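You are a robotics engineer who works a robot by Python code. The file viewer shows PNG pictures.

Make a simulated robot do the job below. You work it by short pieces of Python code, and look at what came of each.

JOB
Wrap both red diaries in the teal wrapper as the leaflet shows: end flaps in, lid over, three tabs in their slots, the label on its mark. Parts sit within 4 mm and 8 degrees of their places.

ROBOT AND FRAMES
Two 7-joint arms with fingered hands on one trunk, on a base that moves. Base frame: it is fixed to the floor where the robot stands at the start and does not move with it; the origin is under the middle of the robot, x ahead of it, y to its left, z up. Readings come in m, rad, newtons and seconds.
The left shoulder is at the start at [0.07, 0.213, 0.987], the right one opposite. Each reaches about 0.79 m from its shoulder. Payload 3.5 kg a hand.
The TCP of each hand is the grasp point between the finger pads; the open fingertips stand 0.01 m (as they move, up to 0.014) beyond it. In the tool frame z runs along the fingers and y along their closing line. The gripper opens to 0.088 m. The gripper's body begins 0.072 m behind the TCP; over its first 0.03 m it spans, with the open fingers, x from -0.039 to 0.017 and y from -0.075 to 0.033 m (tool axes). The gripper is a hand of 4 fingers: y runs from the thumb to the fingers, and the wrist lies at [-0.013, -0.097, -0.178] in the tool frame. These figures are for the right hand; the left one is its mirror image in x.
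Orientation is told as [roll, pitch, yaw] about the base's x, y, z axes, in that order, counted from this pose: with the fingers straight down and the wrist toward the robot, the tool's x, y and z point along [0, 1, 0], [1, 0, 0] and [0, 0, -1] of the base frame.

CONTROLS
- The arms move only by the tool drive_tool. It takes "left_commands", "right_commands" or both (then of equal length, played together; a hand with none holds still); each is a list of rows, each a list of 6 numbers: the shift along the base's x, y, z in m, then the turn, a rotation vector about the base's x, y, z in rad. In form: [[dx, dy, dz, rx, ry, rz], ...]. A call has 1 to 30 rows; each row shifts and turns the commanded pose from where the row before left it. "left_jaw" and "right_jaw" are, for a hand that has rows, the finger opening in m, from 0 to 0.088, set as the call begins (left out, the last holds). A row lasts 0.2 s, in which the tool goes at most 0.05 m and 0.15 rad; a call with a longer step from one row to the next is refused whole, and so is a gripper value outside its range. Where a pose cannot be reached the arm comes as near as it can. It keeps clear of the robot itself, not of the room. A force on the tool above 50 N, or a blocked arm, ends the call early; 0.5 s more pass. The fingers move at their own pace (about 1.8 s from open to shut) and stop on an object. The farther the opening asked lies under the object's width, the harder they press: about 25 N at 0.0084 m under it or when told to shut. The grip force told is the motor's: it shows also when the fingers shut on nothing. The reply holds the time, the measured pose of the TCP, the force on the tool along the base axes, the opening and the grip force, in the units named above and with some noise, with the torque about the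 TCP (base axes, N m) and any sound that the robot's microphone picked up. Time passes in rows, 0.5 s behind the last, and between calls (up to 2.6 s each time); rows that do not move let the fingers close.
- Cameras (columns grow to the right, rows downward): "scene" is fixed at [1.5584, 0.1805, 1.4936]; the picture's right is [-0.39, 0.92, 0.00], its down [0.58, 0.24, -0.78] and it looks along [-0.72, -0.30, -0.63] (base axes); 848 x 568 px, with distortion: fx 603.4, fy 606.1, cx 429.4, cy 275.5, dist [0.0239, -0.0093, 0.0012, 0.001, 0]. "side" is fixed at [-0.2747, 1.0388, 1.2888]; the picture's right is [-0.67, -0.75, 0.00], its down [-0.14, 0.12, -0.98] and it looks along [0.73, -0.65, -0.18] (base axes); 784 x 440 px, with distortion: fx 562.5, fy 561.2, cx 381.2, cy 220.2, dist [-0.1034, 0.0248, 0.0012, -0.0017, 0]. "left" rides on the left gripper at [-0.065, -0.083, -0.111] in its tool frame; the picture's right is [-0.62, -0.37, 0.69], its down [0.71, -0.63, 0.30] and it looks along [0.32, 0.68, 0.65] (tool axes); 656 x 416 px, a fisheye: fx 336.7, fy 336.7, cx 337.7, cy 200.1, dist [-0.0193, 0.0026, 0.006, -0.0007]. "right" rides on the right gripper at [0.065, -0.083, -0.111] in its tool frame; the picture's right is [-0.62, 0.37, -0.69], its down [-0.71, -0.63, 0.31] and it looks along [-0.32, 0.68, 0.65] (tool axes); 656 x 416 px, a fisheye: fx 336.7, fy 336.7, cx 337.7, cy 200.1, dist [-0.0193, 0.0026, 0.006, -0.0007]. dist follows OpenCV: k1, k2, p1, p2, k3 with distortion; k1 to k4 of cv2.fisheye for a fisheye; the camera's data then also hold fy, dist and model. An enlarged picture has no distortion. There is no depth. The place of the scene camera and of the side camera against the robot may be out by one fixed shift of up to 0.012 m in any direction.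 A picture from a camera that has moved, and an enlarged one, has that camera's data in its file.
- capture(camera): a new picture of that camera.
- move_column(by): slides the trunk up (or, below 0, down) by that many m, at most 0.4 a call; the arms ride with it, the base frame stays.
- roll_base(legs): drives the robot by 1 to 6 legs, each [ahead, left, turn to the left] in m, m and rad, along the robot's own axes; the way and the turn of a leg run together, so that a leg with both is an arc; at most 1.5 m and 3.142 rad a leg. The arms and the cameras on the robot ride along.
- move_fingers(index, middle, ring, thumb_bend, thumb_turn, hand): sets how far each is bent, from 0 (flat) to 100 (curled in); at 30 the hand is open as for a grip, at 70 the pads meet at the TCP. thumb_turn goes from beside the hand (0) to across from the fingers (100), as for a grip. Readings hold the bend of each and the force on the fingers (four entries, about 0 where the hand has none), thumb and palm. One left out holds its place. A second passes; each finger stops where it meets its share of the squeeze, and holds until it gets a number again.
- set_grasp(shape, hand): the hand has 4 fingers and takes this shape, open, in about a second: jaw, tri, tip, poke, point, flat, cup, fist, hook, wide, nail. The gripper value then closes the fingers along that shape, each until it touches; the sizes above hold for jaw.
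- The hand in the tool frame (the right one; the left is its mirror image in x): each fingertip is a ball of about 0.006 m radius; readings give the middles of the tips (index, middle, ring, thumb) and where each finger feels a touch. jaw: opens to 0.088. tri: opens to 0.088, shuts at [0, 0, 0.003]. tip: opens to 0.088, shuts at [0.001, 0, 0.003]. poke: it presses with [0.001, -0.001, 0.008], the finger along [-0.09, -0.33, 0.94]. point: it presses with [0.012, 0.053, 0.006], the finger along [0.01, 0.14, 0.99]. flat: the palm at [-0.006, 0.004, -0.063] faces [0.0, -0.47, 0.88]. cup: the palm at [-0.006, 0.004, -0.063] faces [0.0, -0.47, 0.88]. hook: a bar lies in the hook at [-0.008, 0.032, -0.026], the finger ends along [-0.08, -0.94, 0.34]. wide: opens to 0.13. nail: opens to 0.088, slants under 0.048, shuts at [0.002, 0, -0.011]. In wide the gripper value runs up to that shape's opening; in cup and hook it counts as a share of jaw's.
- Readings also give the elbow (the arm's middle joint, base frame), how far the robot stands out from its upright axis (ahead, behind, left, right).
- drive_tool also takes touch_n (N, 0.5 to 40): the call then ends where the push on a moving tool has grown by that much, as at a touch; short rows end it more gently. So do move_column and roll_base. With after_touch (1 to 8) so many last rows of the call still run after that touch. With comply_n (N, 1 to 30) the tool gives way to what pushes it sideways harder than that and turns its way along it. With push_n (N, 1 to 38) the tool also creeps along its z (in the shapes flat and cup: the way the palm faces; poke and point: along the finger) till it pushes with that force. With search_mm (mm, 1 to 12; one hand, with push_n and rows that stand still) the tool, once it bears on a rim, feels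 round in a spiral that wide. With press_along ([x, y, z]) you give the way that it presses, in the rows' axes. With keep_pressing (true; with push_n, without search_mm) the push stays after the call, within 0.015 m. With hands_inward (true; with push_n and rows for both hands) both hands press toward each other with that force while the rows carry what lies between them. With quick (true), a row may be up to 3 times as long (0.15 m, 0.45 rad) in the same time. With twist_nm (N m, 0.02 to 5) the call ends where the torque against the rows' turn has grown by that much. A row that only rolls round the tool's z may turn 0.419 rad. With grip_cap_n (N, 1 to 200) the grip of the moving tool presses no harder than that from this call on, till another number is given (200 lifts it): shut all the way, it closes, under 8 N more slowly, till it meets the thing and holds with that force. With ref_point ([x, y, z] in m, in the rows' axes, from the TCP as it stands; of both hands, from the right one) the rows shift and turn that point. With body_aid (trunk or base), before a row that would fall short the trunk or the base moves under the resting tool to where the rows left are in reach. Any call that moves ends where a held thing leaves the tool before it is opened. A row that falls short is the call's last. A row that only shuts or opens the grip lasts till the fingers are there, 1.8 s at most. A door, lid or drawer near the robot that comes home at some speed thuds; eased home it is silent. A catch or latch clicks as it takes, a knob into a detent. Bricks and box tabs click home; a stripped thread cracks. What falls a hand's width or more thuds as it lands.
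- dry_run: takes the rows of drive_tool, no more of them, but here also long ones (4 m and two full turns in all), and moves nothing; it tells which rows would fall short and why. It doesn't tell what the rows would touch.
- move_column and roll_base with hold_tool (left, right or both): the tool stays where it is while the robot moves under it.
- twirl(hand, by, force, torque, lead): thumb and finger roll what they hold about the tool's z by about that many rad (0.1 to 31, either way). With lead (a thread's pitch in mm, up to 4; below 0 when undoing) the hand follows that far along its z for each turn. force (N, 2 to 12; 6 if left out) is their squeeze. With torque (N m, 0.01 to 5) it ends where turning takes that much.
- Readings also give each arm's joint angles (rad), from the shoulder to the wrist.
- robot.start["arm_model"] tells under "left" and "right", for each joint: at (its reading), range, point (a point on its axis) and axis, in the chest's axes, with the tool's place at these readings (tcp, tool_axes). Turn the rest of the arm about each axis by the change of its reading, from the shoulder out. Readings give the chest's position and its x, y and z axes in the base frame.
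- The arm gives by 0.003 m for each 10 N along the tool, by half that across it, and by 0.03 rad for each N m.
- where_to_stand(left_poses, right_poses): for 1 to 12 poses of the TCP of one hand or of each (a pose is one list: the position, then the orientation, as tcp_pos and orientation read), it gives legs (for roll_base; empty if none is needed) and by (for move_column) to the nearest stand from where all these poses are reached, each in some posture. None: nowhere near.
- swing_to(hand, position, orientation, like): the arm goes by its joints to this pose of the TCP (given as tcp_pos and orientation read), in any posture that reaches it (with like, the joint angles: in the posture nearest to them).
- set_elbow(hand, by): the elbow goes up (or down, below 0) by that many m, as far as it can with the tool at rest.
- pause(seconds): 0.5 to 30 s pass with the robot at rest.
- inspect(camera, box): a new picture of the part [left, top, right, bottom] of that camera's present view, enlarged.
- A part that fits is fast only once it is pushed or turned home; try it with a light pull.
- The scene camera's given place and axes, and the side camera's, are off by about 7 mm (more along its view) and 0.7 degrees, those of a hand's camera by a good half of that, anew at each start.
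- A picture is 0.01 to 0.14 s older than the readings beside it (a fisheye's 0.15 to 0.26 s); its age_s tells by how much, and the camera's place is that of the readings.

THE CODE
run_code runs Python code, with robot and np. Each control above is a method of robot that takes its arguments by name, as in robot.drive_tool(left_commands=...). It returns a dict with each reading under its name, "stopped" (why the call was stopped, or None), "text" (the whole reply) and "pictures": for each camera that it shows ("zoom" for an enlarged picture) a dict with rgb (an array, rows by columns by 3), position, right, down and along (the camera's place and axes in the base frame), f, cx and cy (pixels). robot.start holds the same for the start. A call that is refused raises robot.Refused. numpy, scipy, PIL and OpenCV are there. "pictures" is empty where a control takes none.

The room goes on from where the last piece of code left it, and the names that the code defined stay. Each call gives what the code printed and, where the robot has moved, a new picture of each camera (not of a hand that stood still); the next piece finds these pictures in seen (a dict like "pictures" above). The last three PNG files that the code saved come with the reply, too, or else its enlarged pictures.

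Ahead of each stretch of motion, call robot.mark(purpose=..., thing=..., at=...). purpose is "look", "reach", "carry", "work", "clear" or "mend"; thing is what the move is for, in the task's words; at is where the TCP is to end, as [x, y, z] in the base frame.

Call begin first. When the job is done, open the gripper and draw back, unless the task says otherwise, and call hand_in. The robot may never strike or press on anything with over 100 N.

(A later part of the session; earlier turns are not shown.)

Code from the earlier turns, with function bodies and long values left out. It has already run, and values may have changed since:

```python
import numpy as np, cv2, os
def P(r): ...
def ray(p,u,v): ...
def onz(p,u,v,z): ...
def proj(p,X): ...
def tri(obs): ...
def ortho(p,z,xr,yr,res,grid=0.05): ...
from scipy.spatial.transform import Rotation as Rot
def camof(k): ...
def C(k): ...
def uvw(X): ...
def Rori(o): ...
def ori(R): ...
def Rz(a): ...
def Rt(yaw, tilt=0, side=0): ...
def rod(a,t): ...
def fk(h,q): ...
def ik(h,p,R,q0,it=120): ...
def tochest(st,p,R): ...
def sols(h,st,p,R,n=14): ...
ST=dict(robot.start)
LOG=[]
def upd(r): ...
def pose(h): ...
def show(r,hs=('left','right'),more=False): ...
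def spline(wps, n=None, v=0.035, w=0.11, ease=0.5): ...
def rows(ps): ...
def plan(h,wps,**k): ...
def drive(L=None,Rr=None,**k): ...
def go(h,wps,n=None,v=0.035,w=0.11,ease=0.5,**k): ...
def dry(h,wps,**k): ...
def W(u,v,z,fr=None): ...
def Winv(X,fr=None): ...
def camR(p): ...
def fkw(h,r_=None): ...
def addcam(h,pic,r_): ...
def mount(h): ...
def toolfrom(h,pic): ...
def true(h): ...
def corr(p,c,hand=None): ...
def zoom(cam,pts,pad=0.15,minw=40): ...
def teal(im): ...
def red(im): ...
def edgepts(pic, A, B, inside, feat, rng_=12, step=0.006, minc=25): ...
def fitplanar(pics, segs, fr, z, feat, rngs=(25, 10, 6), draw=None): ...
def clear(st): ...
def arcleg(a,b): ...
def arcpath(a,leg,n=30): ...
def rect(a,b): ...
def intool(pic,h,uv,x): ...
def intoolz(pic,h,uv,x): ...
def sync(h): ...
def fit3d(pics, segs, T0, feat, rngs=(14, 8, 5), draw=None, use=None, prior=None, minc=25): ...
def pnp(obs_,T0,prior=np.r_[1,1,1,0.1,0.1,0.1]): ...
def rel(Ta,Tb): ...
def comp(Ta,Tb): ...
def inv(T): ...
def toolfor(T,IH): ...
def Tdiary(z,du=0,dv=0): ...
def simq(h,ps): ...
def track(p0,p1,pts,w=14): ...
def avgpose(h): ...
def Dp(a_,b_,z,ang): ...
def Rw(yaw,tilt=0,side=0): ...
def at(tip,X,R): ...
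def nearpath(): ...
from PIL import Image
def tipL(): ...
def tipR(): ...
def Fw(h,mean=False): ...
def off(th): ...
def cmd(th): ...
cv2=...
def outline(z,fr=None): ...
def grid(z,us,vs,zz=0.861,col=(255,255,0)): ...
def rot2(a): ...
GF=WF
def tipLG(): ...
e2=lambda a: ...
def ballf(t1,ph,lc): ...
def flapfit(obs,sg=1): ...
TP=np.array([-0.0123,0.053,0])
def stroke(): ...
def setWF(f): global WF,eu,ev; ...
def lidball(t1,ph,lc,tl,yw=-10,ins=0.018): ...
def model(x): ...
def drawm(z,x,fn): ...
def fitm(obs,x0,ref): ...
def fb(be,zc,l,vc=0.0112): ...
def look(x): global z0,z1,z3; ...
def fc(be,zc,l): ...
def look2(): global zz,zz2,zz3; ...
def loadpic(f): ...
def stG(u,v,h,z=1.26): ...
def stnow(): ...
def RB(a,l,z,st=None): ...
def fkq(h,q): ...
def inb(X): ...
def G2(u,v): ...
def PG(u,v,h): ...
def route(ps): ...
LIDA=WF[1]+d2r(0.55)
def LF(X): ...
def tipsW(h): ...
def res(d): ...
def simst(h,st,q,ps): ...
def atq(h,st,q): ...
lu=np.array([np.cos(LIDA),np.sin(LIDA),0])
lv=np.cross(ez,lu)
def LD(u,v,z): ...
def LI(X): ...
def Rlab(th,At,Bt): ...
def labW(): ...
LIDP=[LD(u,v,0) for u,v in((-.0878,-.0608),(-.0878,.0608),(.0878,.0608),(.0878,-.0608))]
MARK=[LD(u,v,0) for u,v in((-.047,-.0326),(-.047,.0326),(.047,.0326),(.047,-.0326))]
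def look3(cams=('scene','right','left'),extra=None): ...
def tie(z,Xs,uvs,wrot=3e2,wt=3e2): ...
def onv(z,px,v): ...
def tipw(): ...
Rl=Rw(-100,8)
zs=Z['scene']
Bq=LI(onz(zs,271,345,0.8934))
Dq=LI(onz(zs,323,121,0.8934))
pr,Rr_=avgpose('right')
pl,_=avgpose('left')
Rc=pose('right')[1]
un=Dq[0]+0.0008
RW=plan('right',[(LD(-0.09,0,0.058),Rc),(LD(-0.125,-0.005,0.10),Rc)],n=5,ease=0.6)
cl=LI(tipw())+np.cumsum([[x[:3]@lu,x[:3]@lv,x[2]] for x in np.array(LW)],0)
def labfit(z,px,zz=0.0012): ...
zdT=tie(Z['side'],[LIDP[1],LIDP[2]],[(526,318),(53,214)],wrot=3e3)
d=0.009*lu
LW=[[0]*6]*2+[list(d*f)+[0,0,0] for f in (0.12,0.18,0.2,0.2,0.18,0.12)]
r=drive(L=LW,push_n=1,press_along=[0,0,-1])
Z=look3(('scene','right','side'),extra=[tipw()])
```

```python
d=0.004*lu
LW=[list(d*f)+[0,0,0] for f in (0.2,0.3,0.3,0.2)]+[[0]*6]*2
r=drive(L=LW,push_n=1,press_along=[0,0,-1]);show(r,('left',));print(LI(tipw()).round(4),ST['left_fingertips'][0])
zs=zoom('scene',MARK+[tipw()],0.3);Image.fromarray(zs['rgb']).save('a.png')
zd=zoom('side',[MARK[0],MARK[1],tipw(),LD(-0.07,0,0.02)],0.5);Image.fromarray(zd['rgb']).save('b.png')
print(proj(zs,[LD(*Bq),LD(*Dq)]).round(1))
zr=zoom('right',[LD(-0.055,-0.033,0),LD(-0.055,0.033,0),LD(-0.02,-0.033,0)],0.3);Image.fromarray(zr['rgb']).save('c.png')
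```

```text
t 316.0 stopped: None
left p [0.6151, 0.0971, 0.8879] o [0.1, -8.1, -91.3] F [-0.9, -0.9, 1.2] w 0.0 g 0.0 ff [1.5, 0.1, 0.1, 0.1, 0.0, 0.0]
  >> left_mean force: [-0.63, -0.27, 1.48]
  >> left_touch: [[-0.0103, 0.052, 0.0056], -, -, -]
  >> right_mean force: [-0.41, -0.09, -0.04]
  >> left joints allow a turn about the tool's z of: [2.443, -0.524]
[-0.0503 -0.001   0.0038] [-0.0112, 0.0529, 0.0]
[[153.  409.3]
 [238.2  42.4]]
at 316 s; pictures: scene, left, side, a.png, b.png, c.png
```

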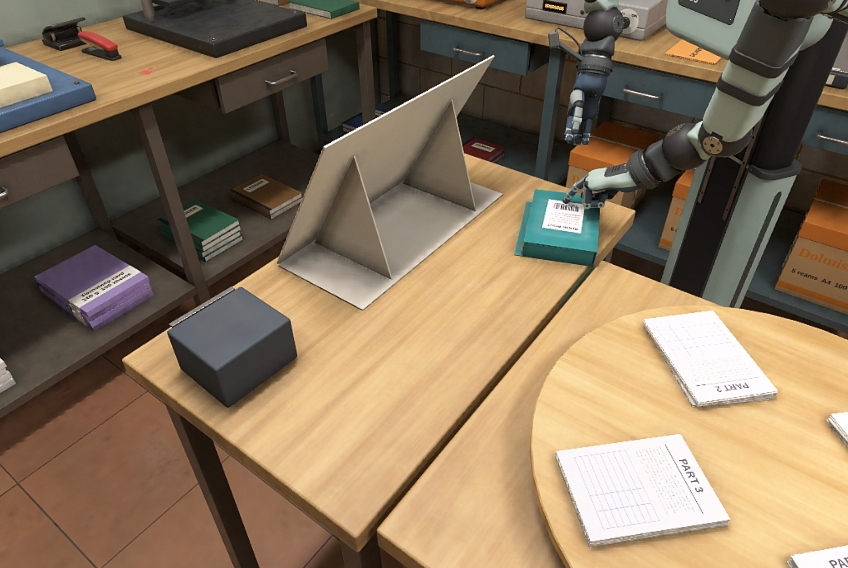

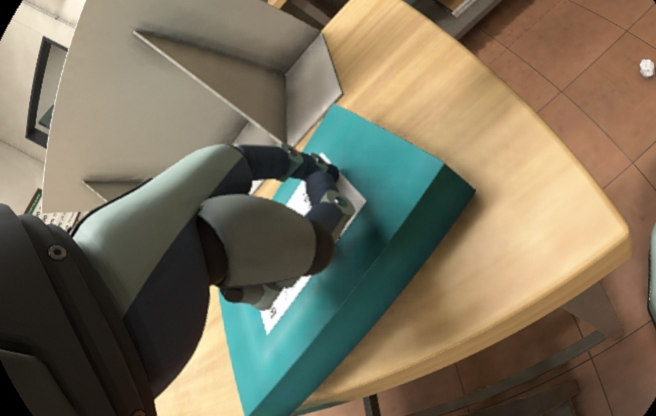

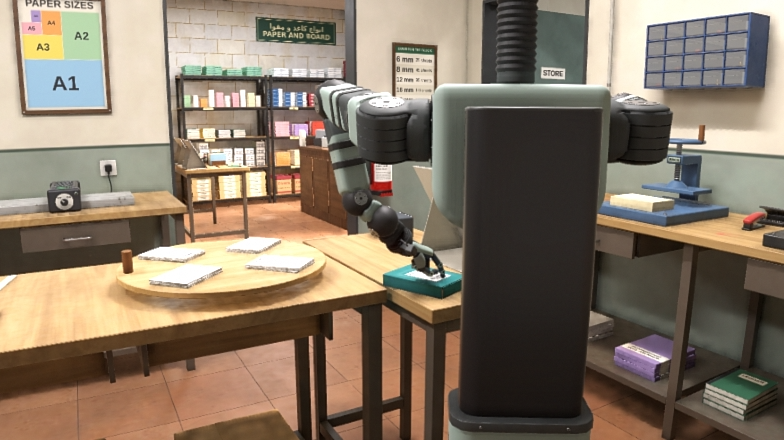

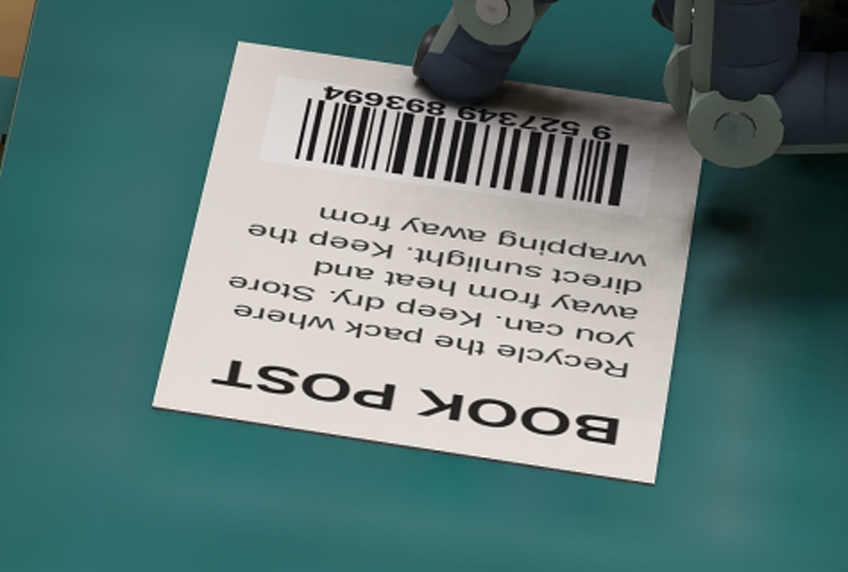

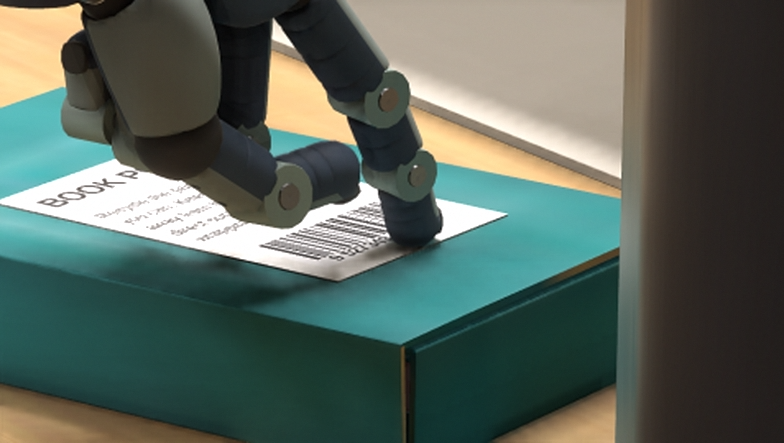

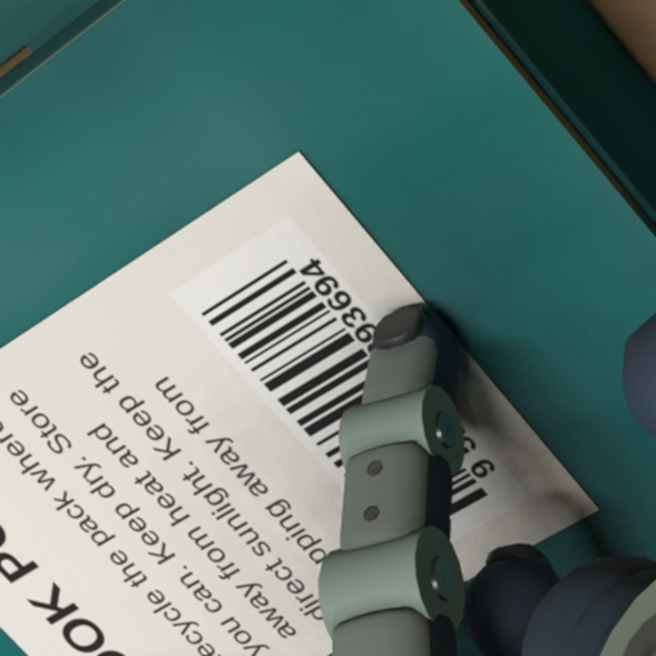

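```python
for r_ in LOG:
    if r_.get('left_shape')=='nail':
        print(r_['t'],np.degrees(r_['left_orientation']).round(0),r_['left_tcp_pos'],'w',r_['left_width'],'F',r_['left_contact_force'],'tips',r_['left_fingertips'],r_['left_bend'],r_.get('left_touch'))
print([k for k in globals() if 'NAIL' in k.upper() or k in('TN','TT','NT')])
st=stnow()
for nm,R_ in (('palm+u 0',Rt(np.degrees(LIDA)+180,0)),('palm+u -20',Rt(np.degrees(LIDA)+180,-20)),('palm+u -35',Rt(np.degrees(LIDA)+180,-35)),('std 0',Rt(np.degrees(LIDA),0)),('std 25',Rt(np.degrees(LIDA),25)),('std 55',Rt(np.degrees(LIDA),55))):
    S=sols('right',st,LD(-0.04,-0.01,0.006 if nm!='std 55' else 0.035),R_,24);print(nm,S[:1],S[len(S)//2:len(S)//2+1])
```

```text
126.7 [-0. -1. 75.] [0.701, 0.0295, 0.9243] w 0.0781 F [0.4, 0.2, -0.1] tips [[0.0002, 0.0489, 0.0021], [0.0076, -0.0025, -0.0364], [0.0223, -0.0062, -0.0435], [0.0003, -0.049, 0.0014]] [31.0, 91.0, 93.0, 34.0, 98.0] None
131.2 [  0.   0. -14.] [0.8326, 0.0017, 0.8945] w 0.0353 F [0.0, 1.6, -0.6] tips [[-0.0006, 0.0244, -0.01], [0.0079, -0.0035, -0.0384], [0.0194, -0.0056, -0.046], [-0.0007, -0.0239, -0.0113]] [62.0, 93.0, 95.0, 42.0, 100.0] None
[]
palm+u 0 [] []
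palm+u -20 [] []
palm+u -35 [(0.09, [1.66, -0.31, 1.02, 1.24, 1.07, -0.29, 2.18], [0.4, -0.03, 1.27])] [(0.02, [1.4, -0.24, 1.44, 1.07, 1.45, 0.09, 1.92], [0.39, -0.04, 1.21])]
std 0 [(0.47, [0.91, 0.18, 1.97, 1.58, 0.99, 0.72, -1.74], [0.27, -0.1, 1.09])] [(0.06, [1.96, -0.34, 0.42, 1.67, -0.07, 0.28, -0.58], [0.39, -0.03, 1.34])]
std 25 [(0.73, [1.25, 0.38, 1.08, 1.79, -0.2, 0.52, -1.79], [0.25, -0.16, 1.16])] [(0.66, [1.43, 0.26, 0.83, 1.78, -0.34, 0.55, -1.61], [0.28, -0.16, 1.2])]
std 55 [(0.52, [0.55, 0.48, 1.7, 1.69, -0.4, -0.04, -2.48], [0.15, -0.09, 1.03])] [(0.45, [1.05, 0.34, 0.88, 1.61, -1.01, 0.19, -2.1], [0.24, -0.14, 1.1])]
at 316 s; pictures: none, as the robot has not moved
```

```python
yawL=np.degrees(LIDA)
TH=np.array([0,-0.022,-0.011])  # thumb tip centre, nail shape, about 0.03 open
Rs=Rt(yawL,8);ps_t=at(TH,LD(-0.066,-0.02,0.03),Rs)
q0=np.array(ST['right_joint angles']);st=stnow()
S=sols('right',st,*ps_t,40)
for s_ in S[::4]:print(s_)
qt=np.array(min([x for x in S if x[0]>0.3],key=lambda x:np.linalg.norm((np.array(x[1])-q0)[:6]))[1]);print(q0,qt)
N=26;tt=np.linspace(0,1,N+1)
p0,R0=pose('right')
Rs_=[atq('right',st,q0+(qt-q0)*t)[1] for t in tt]
c0R=R0@Rs_[0].T;c1R=Rs@Rs_[-1].T
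Rs_=[Rot.from_rotvec(Rot.from_matrix(c0R).as_rotvec()*(1-t)+Rot.from_matrix(c1R).as_rotvec()*t).as_matrix()@R_ for t,R_ in zip(tt,Rs_)]
ang=np.r_[0,np.cumsum([Rot.from_matrix(b@a.T).magnitude() for a,b in zip(Rs_,Rs_[1:])])];print('total turn',ang[-1])
print([LI(atq('right',st,q0+(qt-q0)*t)[0]).round(2).tolist() for t in tt[::3]])
```

```text
(0.73, [1.28, 0.33, 1.43, 1.74, 0.55, 0.52, -1.49], [0.27, -0.16, 1.17])
(0.71, [0.97, 0.32, 1.83, 1.72, 0.75, 0.64, -1.75], [0.25, -0.13, 1.1])
(0.52, [0.81, 0.28, 2.05, 1.71, 0.85, 0.72, -1.9], [0.24, -0.11, 1.07])
(0.02, [2.01, -0.38, 0.28, 1.76, -0.32, 0.45, -0.59], [0.39, -0.02, 1.35])
(0.0, [2.02, -0.4, 0.25, 1.76, -0.34, 0.45, -0.57], [0.39, -0.01, 1.35])
[1.719 0.326 1.208 2.272 0.92  0.559 2.367] [ 1.42  0.29  1.24  1.75  0.44  0.48 -1.37]
total turn 3.105673711924099
[[-0.12, -0.0, 0.1], [-0.11, 0.01, 0.1], [-0.09, 0.02, 0.09], [-0.08, 0.03, 0.09], [-0.07, 0.03, 0.08], [-0.07, 0.03, 0.07], [-0.06, 0.02, 0.05], [-0.06, 0.01, 0.04], [-0.05, -0.01, 0.03]]
at 316 s; pictures: none, as the robot has not moved
```

```python
from scipy.spatial.transform import Slerp
from scipy.interpolate import PchipInterpolator
N=27;w_=np.minimum(1,np.minimum(np.arange(1,N+1),np.arange(N,0,-1))/3*0.7+0.3);f_=np.r_[0,np.cumsum(w_)/w_.sum()]
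sl=Slerp(ang/ang[-1],Rot.from_matrix(np.array(Rs_)))
pc=PchipInterpolator([0,0.3,0.6,0.8,1],np.array([p0,LD(-0.115,0.0,0.11),LD(-0.085,-0.005,0.095),LD(-0.058,-0.015,0.06),ps_t[0]]))
PR=[(pc(min(t,1)),sl(min(t,1)).as_matrix()) for t in f_]
RW=rows(PR)
pl,_=avgpose('left');ST['left_tcp_pos']=pl.tolist()
PL=spline([pose('left'),at(TP,LD(-0.048,0,0.018),Rl),at(TP,LD(-0.015,0.003,0.028),Rl),at(TP,LD(0.04,0.003,0.028),Rl),at(TP,LD(0.066,0,0.02),Rl),at(TP,LD(0.068,0,0.009),Rl)],n=9,ease=0.5)
LW=rows(PL)
HR=np.array([[x,y,z] for x in(-.039,.02) for y,z in((-.05,.005),(.05,.005),(-.057,-.06),(.055,-.05),(-.075,-.1),(.033,-.1))]+[[.065+a,-.083+b,-.111+c] for a in(-.02,.025) for b in(-.025,.02) for c in (-.02,.02)]+[[-.013+a,-.097+b,-.178] for a in(-.045,.045) for b in(-.045,.045)])
HL=HR*[-1,1,1];HL=HL[HL[:,2]<0]
HL=np.vstack([HL,[TP]])
sq=simq('right',PR)
for i in list(range(0,N,3))+[N]:
    p_,R_=PR[i];X=p_+HR@R_.T;pl_,Rl_=PL[min(i,9)];Y=pl_+HL@Rl_.T
    G=np.array([Winv(x,GF) for x in X]);near=G[G[:,0]>-0.08]
    print(i,LI(p_).round(3),'minz %.3f'%(X[:,2].min()-0.8922),'to left %.3f'%np.linalg.norm(X[:,None]-Y[None],axis=2).min(),'min v_g %.3f'%(near[:,1].min() if len(near) else 9),sq[i][0].round(2),round(sq[i][1],4))
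print(np.linalg.norm(np.array(RW)[:,3:],axis=1).max())
print(robot.dry_run(left_commands=LW+[[0]*6]*(N-9),right_commands=RW)['text'])
```

```text
0 [-0.123 -0.005  0.1  ] minz 0.049 to left 0.065 min v_g 9.000 [1.72 0.34 1.21 2.27 0.91 0.55 2.35] 0.0001
3 [-0.122 -0.002  0.105] minz 0.050 to left 0.090 min v_g 9.000 [1.73 0.38 1.19 2.27 0.85 0.53 2.01] 0.0
6 [-0.119 -0.     0.109] minz 0.051 to left 0.136 min v_g 9.000 [1.75 0.42 1.17 2.25 0.77 0.49 1.57] 0.0
9 [-0.114 -0.     0.11 ] minz 0.052 to left 0.165 min v_g 9.000 [1.76 0.45 1.14 2.21 0.69 0.46 1.13] 0.0
12 [-0.104 -0.002  0.106] minz 0.052 to left 0.144 min v_g -0.031 [1.77 0.43 1.11 2.14 0.61 0.42 0.71] 0.0
15 [-0.09  -0.004  0.098] minz 0.052 to left 0.120 min v_g -0.041 [1.78 0.39 1.07 2.06 0.53 0.39 0.31] 0.0
18 [-0.075 -0.008  0.085] minz 0.049 to left 0.095 min v_g -0.054 [ 1.78  0.32  1.01  1.97  0.44  0.37 -0.07] 0.0
21 [-0.059 -0.015  0.061] minz 0.039 to left 0.072 min v_g -0.034 [ 1.76  0.23  0.94  1.87  0.32  0.36 -0.44] 0.0
24 [-0.048 -0.018  0.04 ] minz 0.022 to left 0.061 min v_g -0.006 [ 1.76  0.15  0.85  1.8   0.21  0.38 -0.79] 0.0
27 [-0.043 -0.02   0.022] minz 0.010 to left 0.060 min v_g -0.009 [ 1.75  0.07  0.78  1.77  0.12  0.42 -1.04] 0.0002
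0.12131266266850607
every row is in reach
left fingertips at the last pose, as now bent (base frame): [[0.718, 0.065, 0.901], [0.738, 0.13, 0.941], [0.751, 0.132, 0.945], [0.715, 0.095, 0.919]]
right fingertips at the last pose, as now bent (base frame): [[0.621, 0.035, 0.911], [0.622, 0.019, 0.912], [0.625, 0.006, 0.915], [0.598, 0.025, 0.91]]
at 316 s; pictures: scene, side
```

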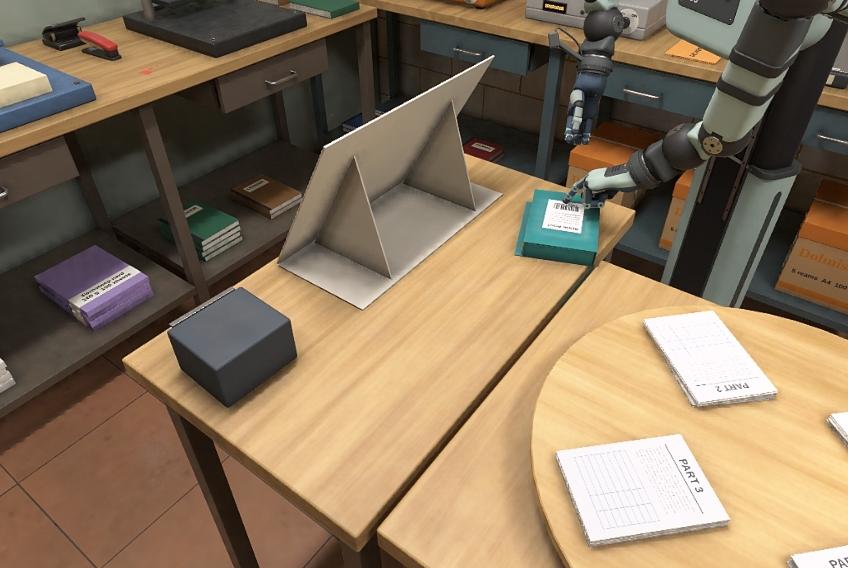

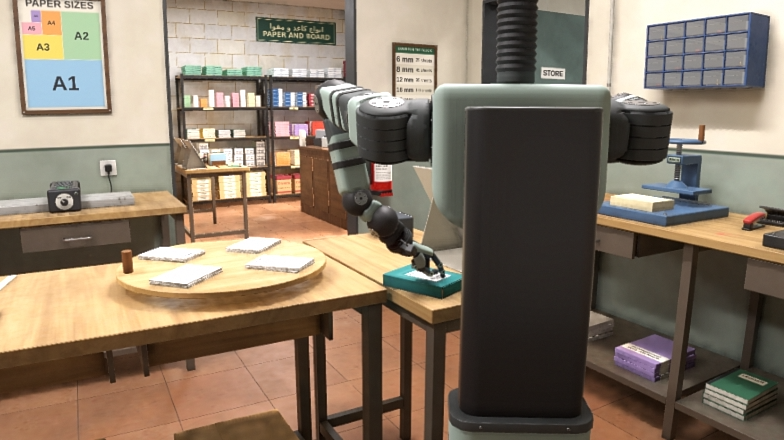

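```python
robot.mark(purpose='mend',thing='label',at=ps_t[0].tolist())
r=upd(robot.set_grasp(shape='nail',hand='right'))
r=drive(L=LW,Rr=RW,right_jaw=0.03);show(r,more=True)
T=tipsW('right');print([LI(t).round(4).tolist() for t in T],LI(tipw()).round(4))
NE=[LD(-0.056,-0.032,0),LD(-0.054,0.0,0)]
def look4(pts,cams=('scene','right','side'),pad=0.4,ann=()):
    Z={}
    for c in cams:
        z=zoom(c,pts,pad,minw=30);Z[c]=z;im=z['rgb'].copy()
        if len(ann):
            for q in proj(z,ann):cv2.circle(im,(int(round(q[0])),int(round(q[1]))),3,(255,0,0),1)
        Image.fromarray(im).save(f'z_{c}.png')
    return Z
Z=look4(NE+[T[0],T[3],T[3]+[0,0,0.02]],ann=[T[0],T[3]]+NE)
```

```text
t 322.9 stopped: None
left p [0.7306, 0.1173, 0.8935] o [0.1, -8.0, -91.3] F [-0.9, 0.2, -0.9] w 0.0 g 0.0 ff [0.1, 0.1, 0.2, 0.0, 0.0, 0.0]
   q [1.967, 0.578, -0.106, 1.848, -0.66, 0.11, -1.391] el [0.718, 0.326, 1.3266] 
   tips [[-0.0116, 0.0517, -0.0006], [0.0087, -0.0063, -0.0476], [0.0209, -0.0083, -0.0524], [-0.0161, 0.0266, -0.0222]] [29.0, 100.0, 100.0, 98.0, 87.0]
right p [0.6091, 0.0254, 0.913] o [-0.1, -7.8, 9.4] F [-0.1, 0.4, 0.1] w 0.0295 g 0.2 ff [0.0, 0.0, 0.1, 0.0, 0.1, 0.0]
   q [1.756, 0.066, 0.766, 1.775, 0.11, 0.428, -1.035] el [0.3271, -0.1244, 1.2968] 
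   tips [[0.0021, 0.0209, -0.0093], [-0.0071, -0.0025, -0.0401], [-0.0211, -0.0057, -0.046], [0.0005, -0.0223, -0.0122]] [67.0, 93.0, 95.0, 48.0, 100.0]
  >> left joints allow a turn about the tool's z of: [2.793, -5.061]
  >> right joints allow a turn about the tool's z of: [1.396, -2.094]
base [0.2321, 0.2856, -0.812] chest [0.2365, 0.2841, 1.259] [0.505, 0.265, 0.443, 0.28]
[[-0.0249, -0.0184, 0.0333], [-0.0523, -0.0276, 0.0606], [-0.0563, -0.0416, 0.066], [-0.0681, -0.0202, 0.0302]] [0.0686 0.0007 0.0087]
at 323 s; pictures: scene, right, left, side, z_scene.png, z_right.png, z_side.png
```

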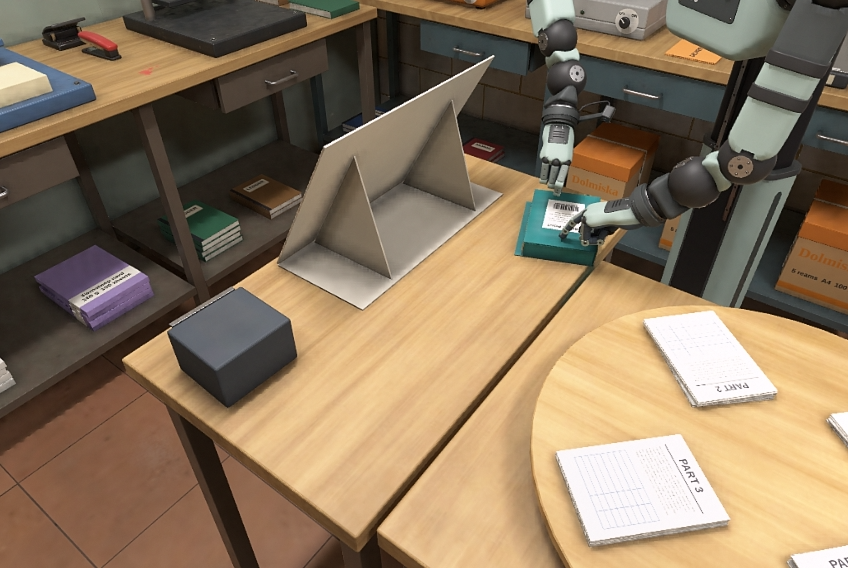

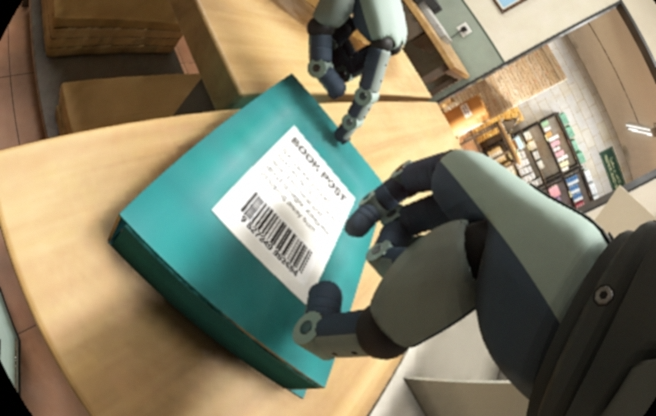

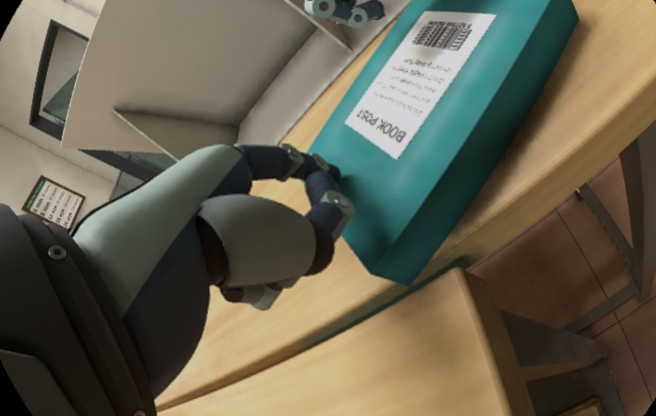

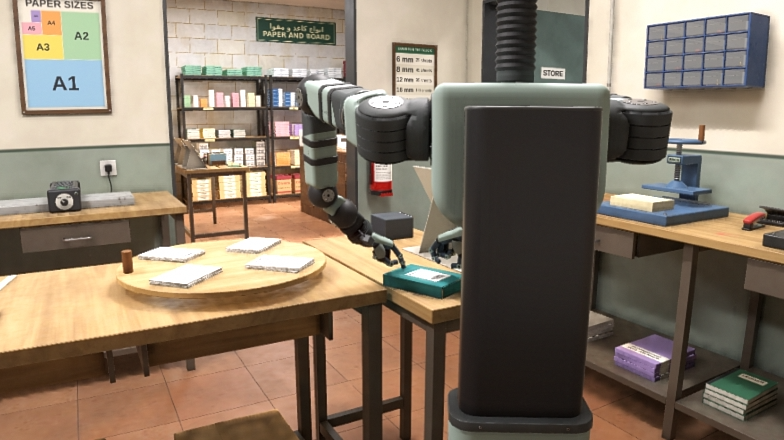

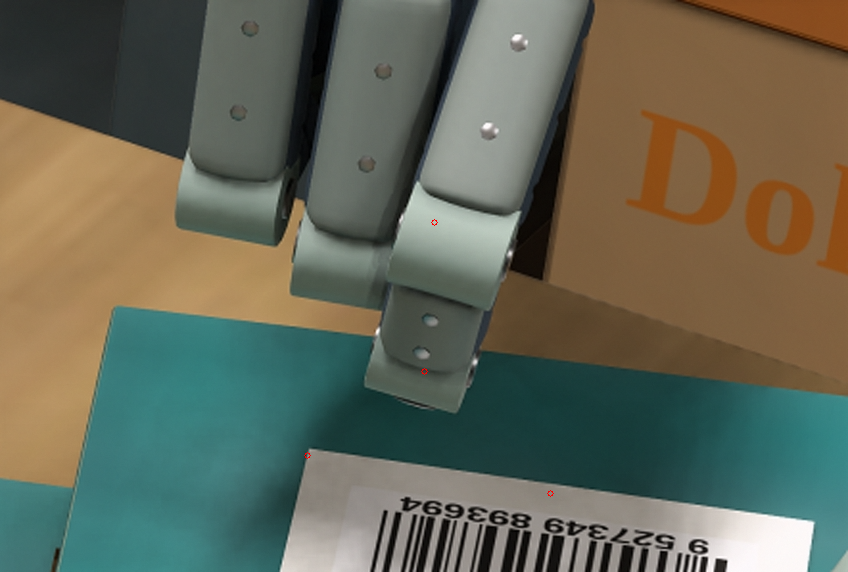

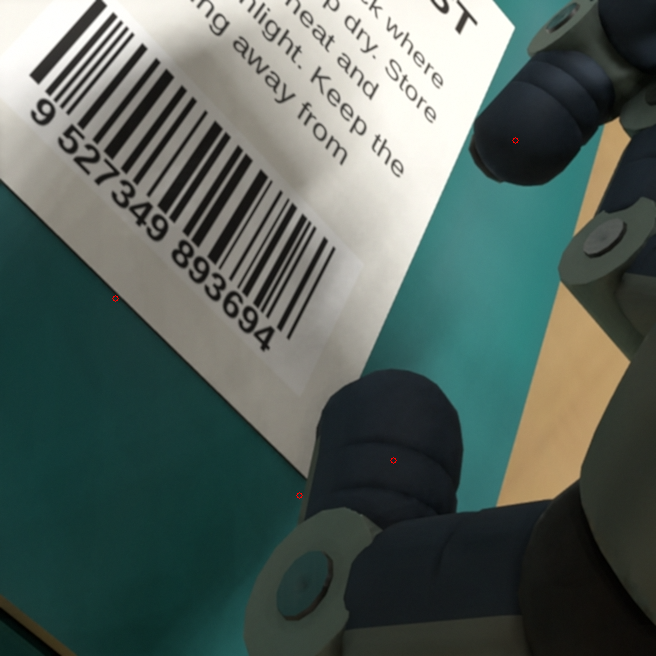

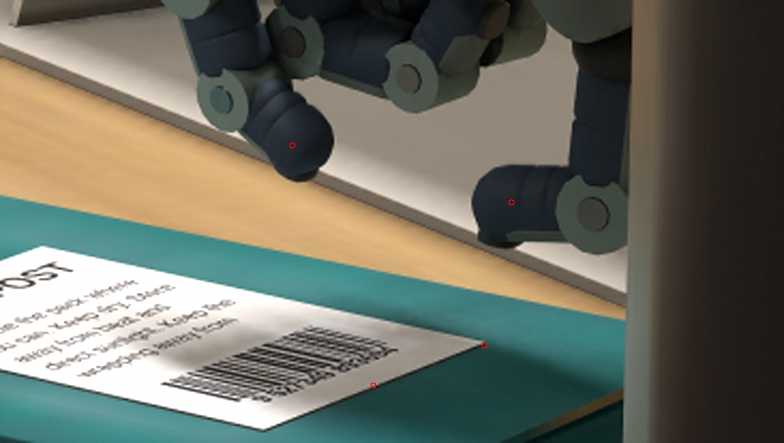

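```python
r=drive(L=[[0,0,-0.003,0,0,0]]+[[0]*6]*4,push_n=6,press_along=[0,0,-1],keep_pressing=True);show(r,('left',));print(LI(tipw()).round(4))
pr,_=avgpose('right');ST['right_tcp_pos']=pr.tolist()
TH=np.array([0.0003,-0.0222,-0.012]);Rs=Rt(yawL-1.6,5)
r=go('right',[at(TH,LD(-0.0655,-0.02,0.0085),Rs)],n=4,ease=0.5);show(r,('right',));print([LI(t).round(4).tolist() for t in tipsW('right')])
r=drive(Rr=[[0]*6]*5,push_n=3,press_along=[0,0,-1]);show(r,('right',));T=tipsW('right');print([LI(t).round(4).tolist() for t in T],ST['right_fingertips'])
Z=look4(NE+[T[0],T[3],T[3]+[0,0,0.012]],cams=('left','right','side'),ann=[T[0],T[3]]+NE)
```

```text
t 324.1 stopped: None
left p [0.731, 0.1169, 0.8871] o [0.1, -8.6, -91.4] F [1.0, 1.4, 5.1] w 0.0 g 0.0 ff [4.7, 0.0, 0.0, 0.0, 0.0, 0.0]
  >> left_mean force: [0.26, 1.33, 3.85]
  >> left_still pressing with: 6
  >> left_touch: [[-0.0121, 0.0517, 0.0036], -, -, -]
  >> right_mean force: [-0.04, 0.23, 0.16]
  >> left joints allow a turn about the tool's z of: [2.793, -5.061]
[0.0677 0.0002 0.0032]
t 326.0 stopped: None
right p [0.6111, 0.0259, 0.889] o [0.0, -5.1, 7.6] F [0.7, -0.4, -0.7] w 0.0295 g 0.0 ff [0.0, 0.0, 0.0, 0.0, 0.0, 0.0]
  >> left_still pressing with: 6
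  >> left_touch: [[-0.0118, 0.0522, 0.0043], -, -, -]
  >> right joints allow a turn about the tool's z of: [1.396, -1.92]
[[-0.0226, -0.0202, 0.0092], [-0.0489, -0.0287, 0.0377], [-0.0529, -0.0426, 0.0433], [-0.0659, -0.0207, 0.0082]]
t 327.4 stopped: None
right p [0.6111, 0.025, 0.8888] o [0.1, -5.1, 7.7] F [-1.5, 0.0, 4.4] w 0.0294 g 0.1 ff [0.0, 0.0, 0.0, 0.0, 4.3, 0.0]
  >> left_mean force: [-0.01, 0.98, 5.66]
  >> left_still pressing with: 6
  >> left_touch: [[-0.0116, 0.0521, 0.0039], -, -, -]
  >> right_mean force: [-0.46, -0.55, 2.53]
  >> right_touch: [-, -, -, [-0.0008, -0.0227, -0.0045]]
  >> right joints allow a turn about the tool's z of: [1.396, -1.92]
[[-0.0225, -0.0199, 0.0078], [-0.0487, -0.0285, 0.0364], [-0.0528, -0.0424, 0.042], [-0.0643, -0.0197, 0.0074]] [[0.0021, 0.0209, -0.0093], [-0.0071, -0.0025, -0.0401], [-0.0211, -0.0057, -0.046], [0.0013, -0.0208, -0.0125]]
at 327 s; pictures: scene, right, left, side, z_left.png, z_right.png, z_side.png
```

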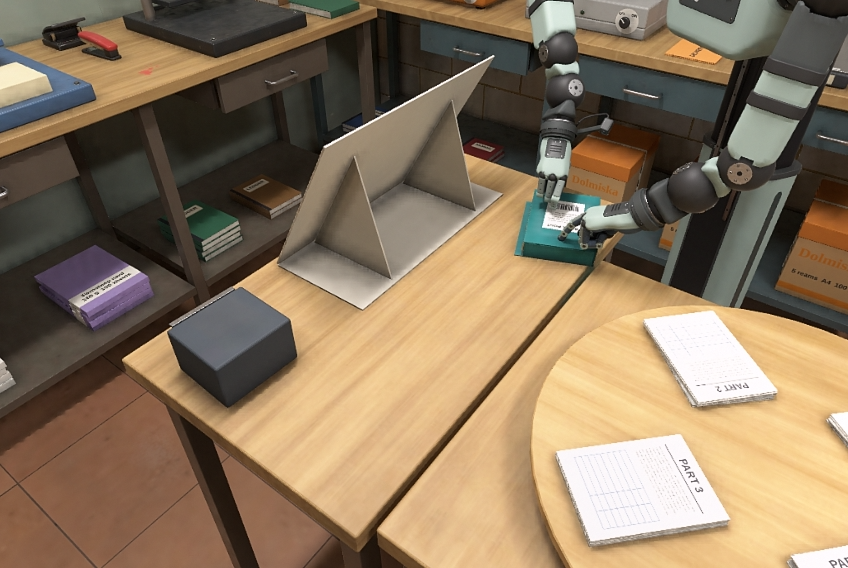

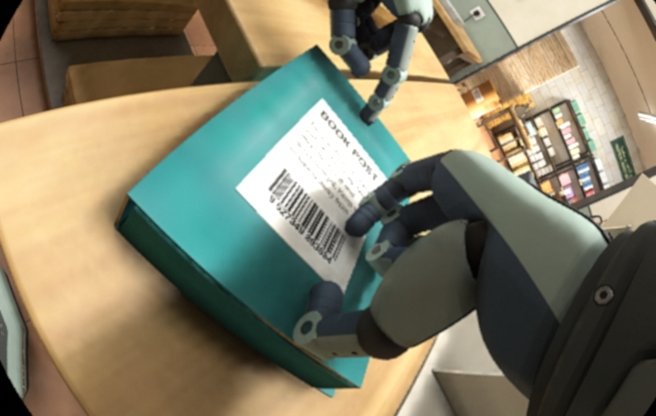

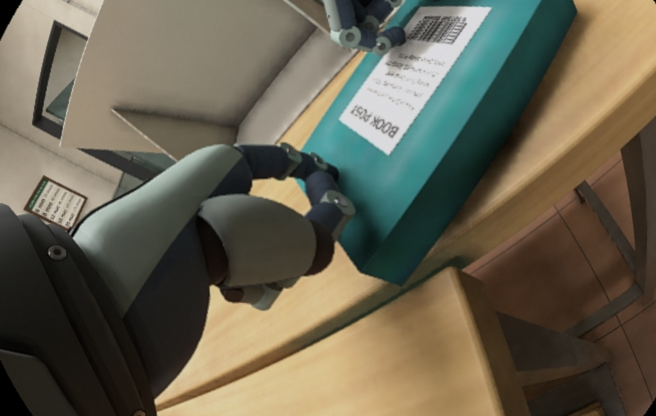

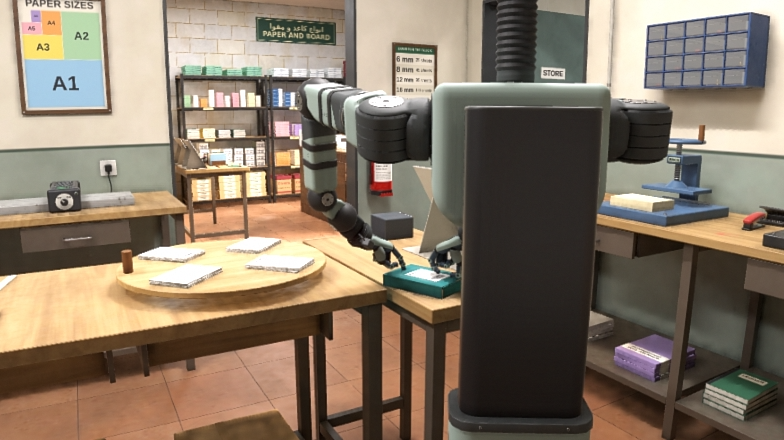

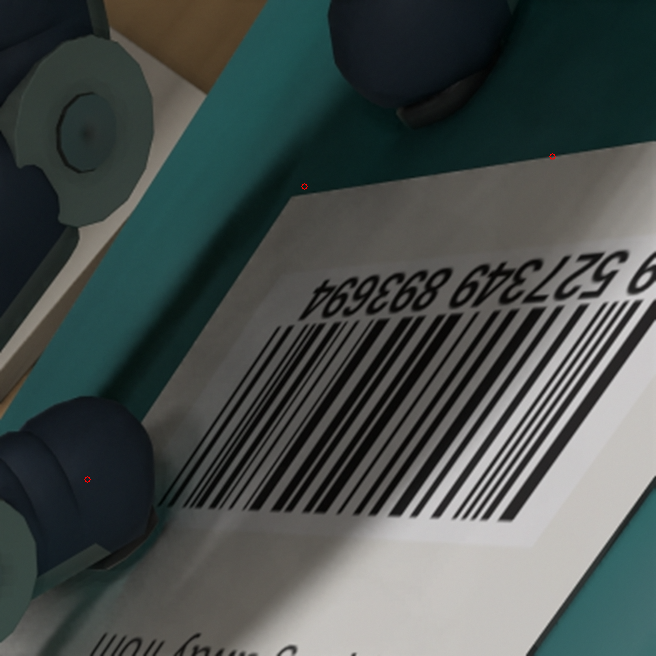

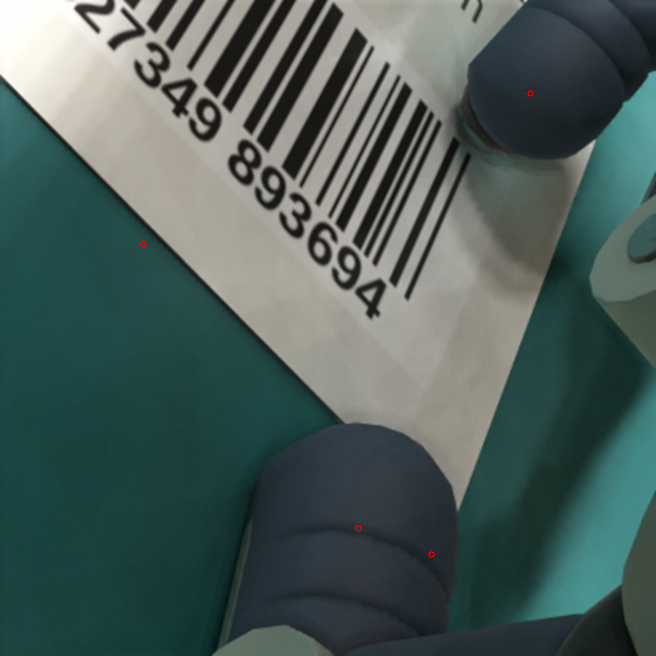

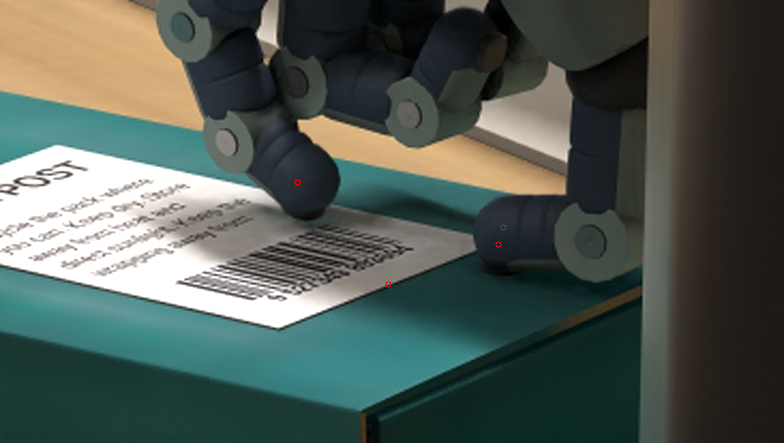

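```python
d=0.009*lu
r=drive(Rr=[list(d*f)+[0,0,0] for f in (0.15,0.2,0.2,0.17,0.15,0.13)]+[[0]*6]*2,push_n=3,press_along=[0,0,-1]);show(r,('right',));T=tipsW('right');print([LI(t).round(4).tolist() for t in T],ST['right_fingertips'])
Z=look4(NE+[T[0],T[3],T[3]+[0,0,0.012]],cams=('left','right','side'),ann=[T[0],T[3]]+NE)
```

```text
t 329.4 stopped: None
right p [0.6189, 0.0254, 0.8885] o [0.0, -4.8, 7.8] F [-4.6, -0.5, 2.0] w 0.03 g 0.0 ff [0.0, 0.1, 0.0, 0.0, 6.6, 0.0]
  >> left_mean force: [0.37, 0.81, 6.0]
  >> left_still pressing with: 6
  >> left_touch: [[-0.0119, 0.0523, 0.0033], -, -, -]
  >> right_mean force: [-4.49, -0.25, 3.35]
  >> right_touch: [-, -, -, [-0.0007, -0.0206, -0.0051]]
  >> right joints allow a turn about the tool's z of: [1.396, -1.92]
[[-0.0154, -0.0199, 0.0084], [-0.0416, -0.0284, 0.0371], [-0.0456, -0.0423, 0.0428], [-0.0597, -0.02, 0.0063]] [[0.0021, 0.0209, -0.0093], [-0.0071, -0.0025, -0.0401], [-0.0211, -0.0057, -0.046], [0.0009, -0.0234, -0.0109]]
at 329 s; pictures: scene, right, side, z_left.png, z_right.png, z_side.png
```

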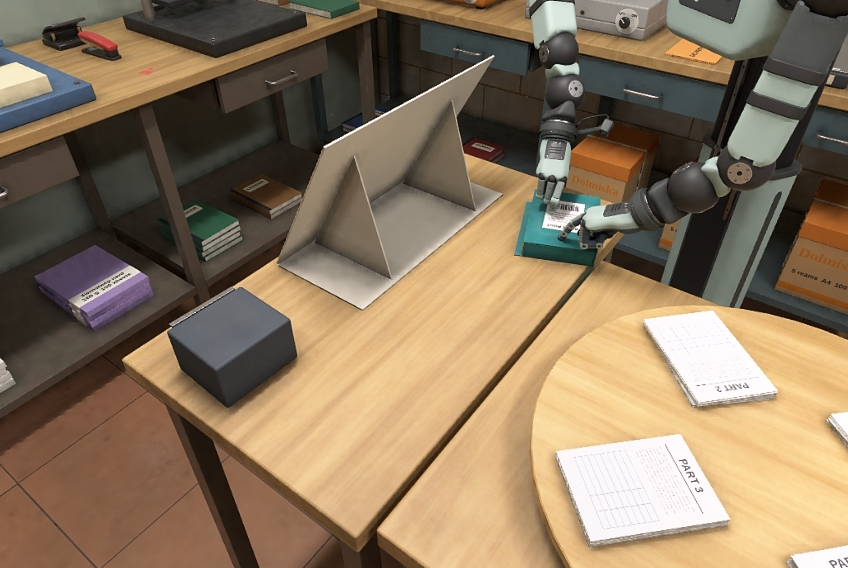

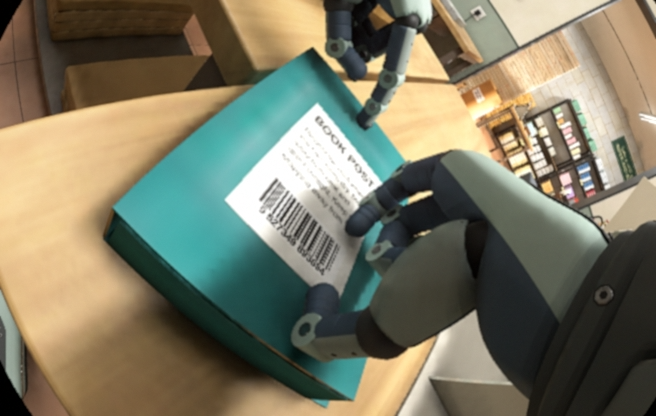

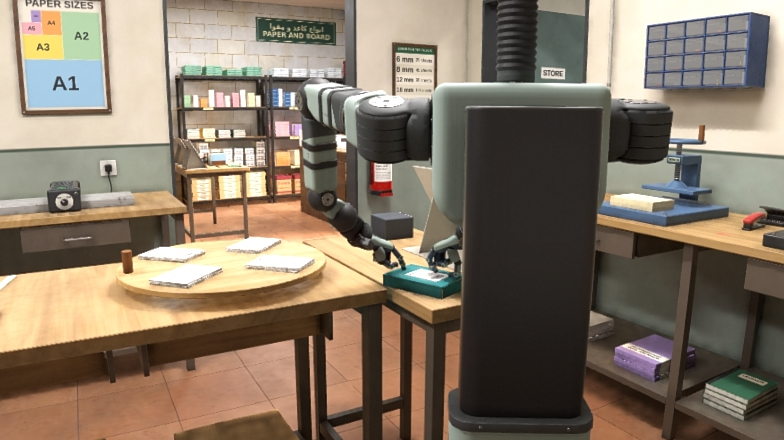

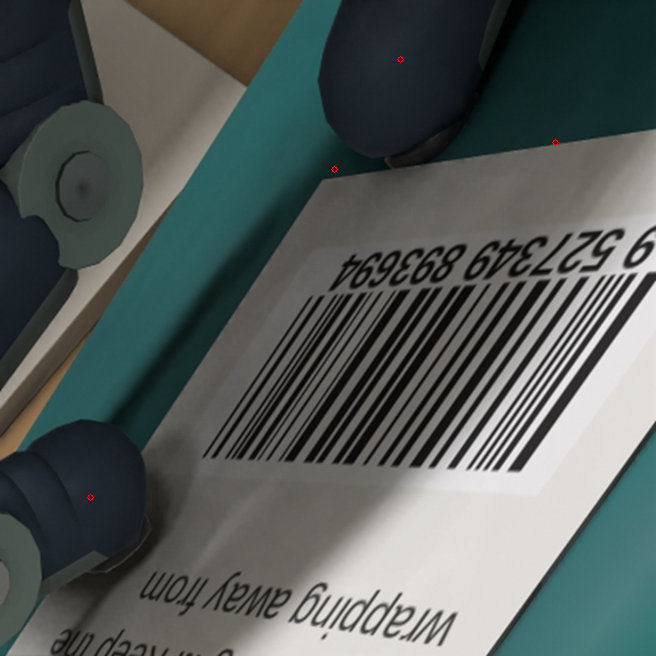

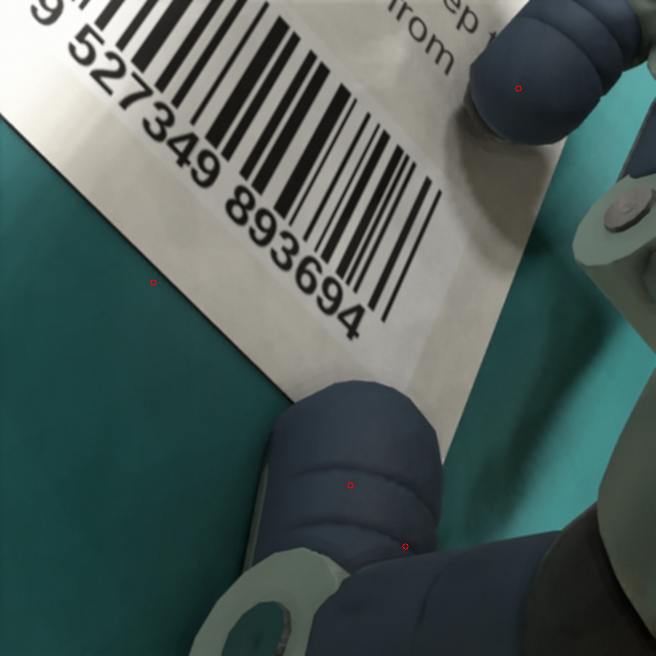

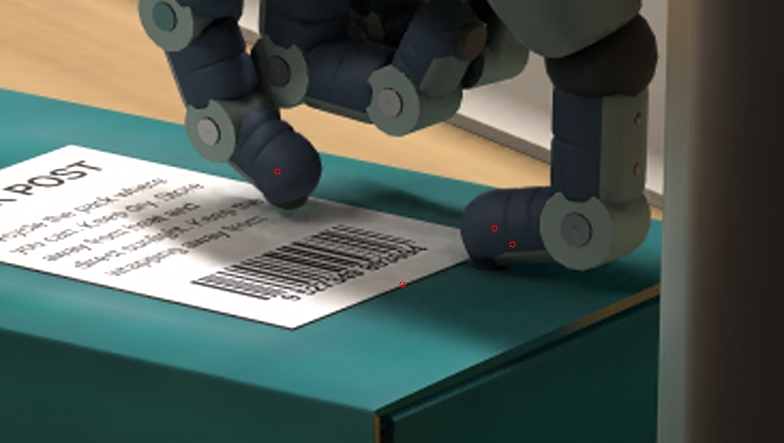

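```python
r=drive(L=[[0]*6]*3,push_n=11,press_along=[0,0,-1],keep_pressing=True);show(r,('left',))
d=0.004*lu
r=drive(Rr=[list(d*f)+[0,0,0] for f in (0.25,0.25,0.25,0.25)]+[[0]*6]*2,push_n=3.5,press_along=[0,0,-1]);show(r,('right',));T=tipsW('right');print([LI(t).round(4).tolist() for t in T],ST['right_fingertips'])
Z=look4(NE+[T[0],T[3],T[3]+[0,0,0.012]],cams=('left','right','side'),ann=[T[0],T[3]]+NE)
```

```text
t 330.5 stopped: None
left p [0.7298, 0.1162, 0.8865] o [0.0, -9.0, -91.3] F [0.2, 3.7, 8.4] w 0.0809 g 0.0 ff [9.2, 0.1, 0.1, 0.1, 0.0, 0.0]
  >> left_mean force: [0.91, 2.58, 8.8]
  >> left_still pressing with: 11
  >> left_touch: [[-0.0133, 0.0539, 0.003], -, -, -]
  >> right_mean force: [-5.46, -0.74, 1.8]
  >> right_touch: [-, -, -, [-0.0011, -0.0188, -0.0048]]
  >> left joints allow a turn about the tool's z of: [2.793, -5.061]
t 332.2 stopped: None
right p [0.626, 0.0282, 0.8881] o [0.2, -5.2, 7.6] F [2.4, 0.3, 4.2] w 0.0303 g 0.0 ff [0.0, 0.1, 0.0, 0.0, 3.6, 0.1]
  >> left_mean force: [1.37, 2.27, 10.32]
  >> left_still pressing with: 11
  >> left_touch: [[-0.0122, 0.0547, 0.003], -, -, -]
  >> right_mean force: [0.72, -0.2, 1.82]
  >> right_touch: [-, -, -, [-0.0007, -0.0226, -0.0064]]
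  >> right joints allow a turn about the tool's z of: [1.222, -1.745]
[[-0.0078, -0.0198, 0.0079], [-0.0341, -0.0283, 0.0365], [-0.0382, -0.0422, 0.0421], [-0.0501, -0.0198, 0.0068]] [[0.0021, 0.0209, -0.0093], [-0.0071, -0.0025, -0.0401], [-0.0211, -0.0057, -0.046], [0.001, -0.0213, -0.012]]
at 332 s; pictures: scene, right, left, side, z_left.png, z_right.png, z_side.png
```

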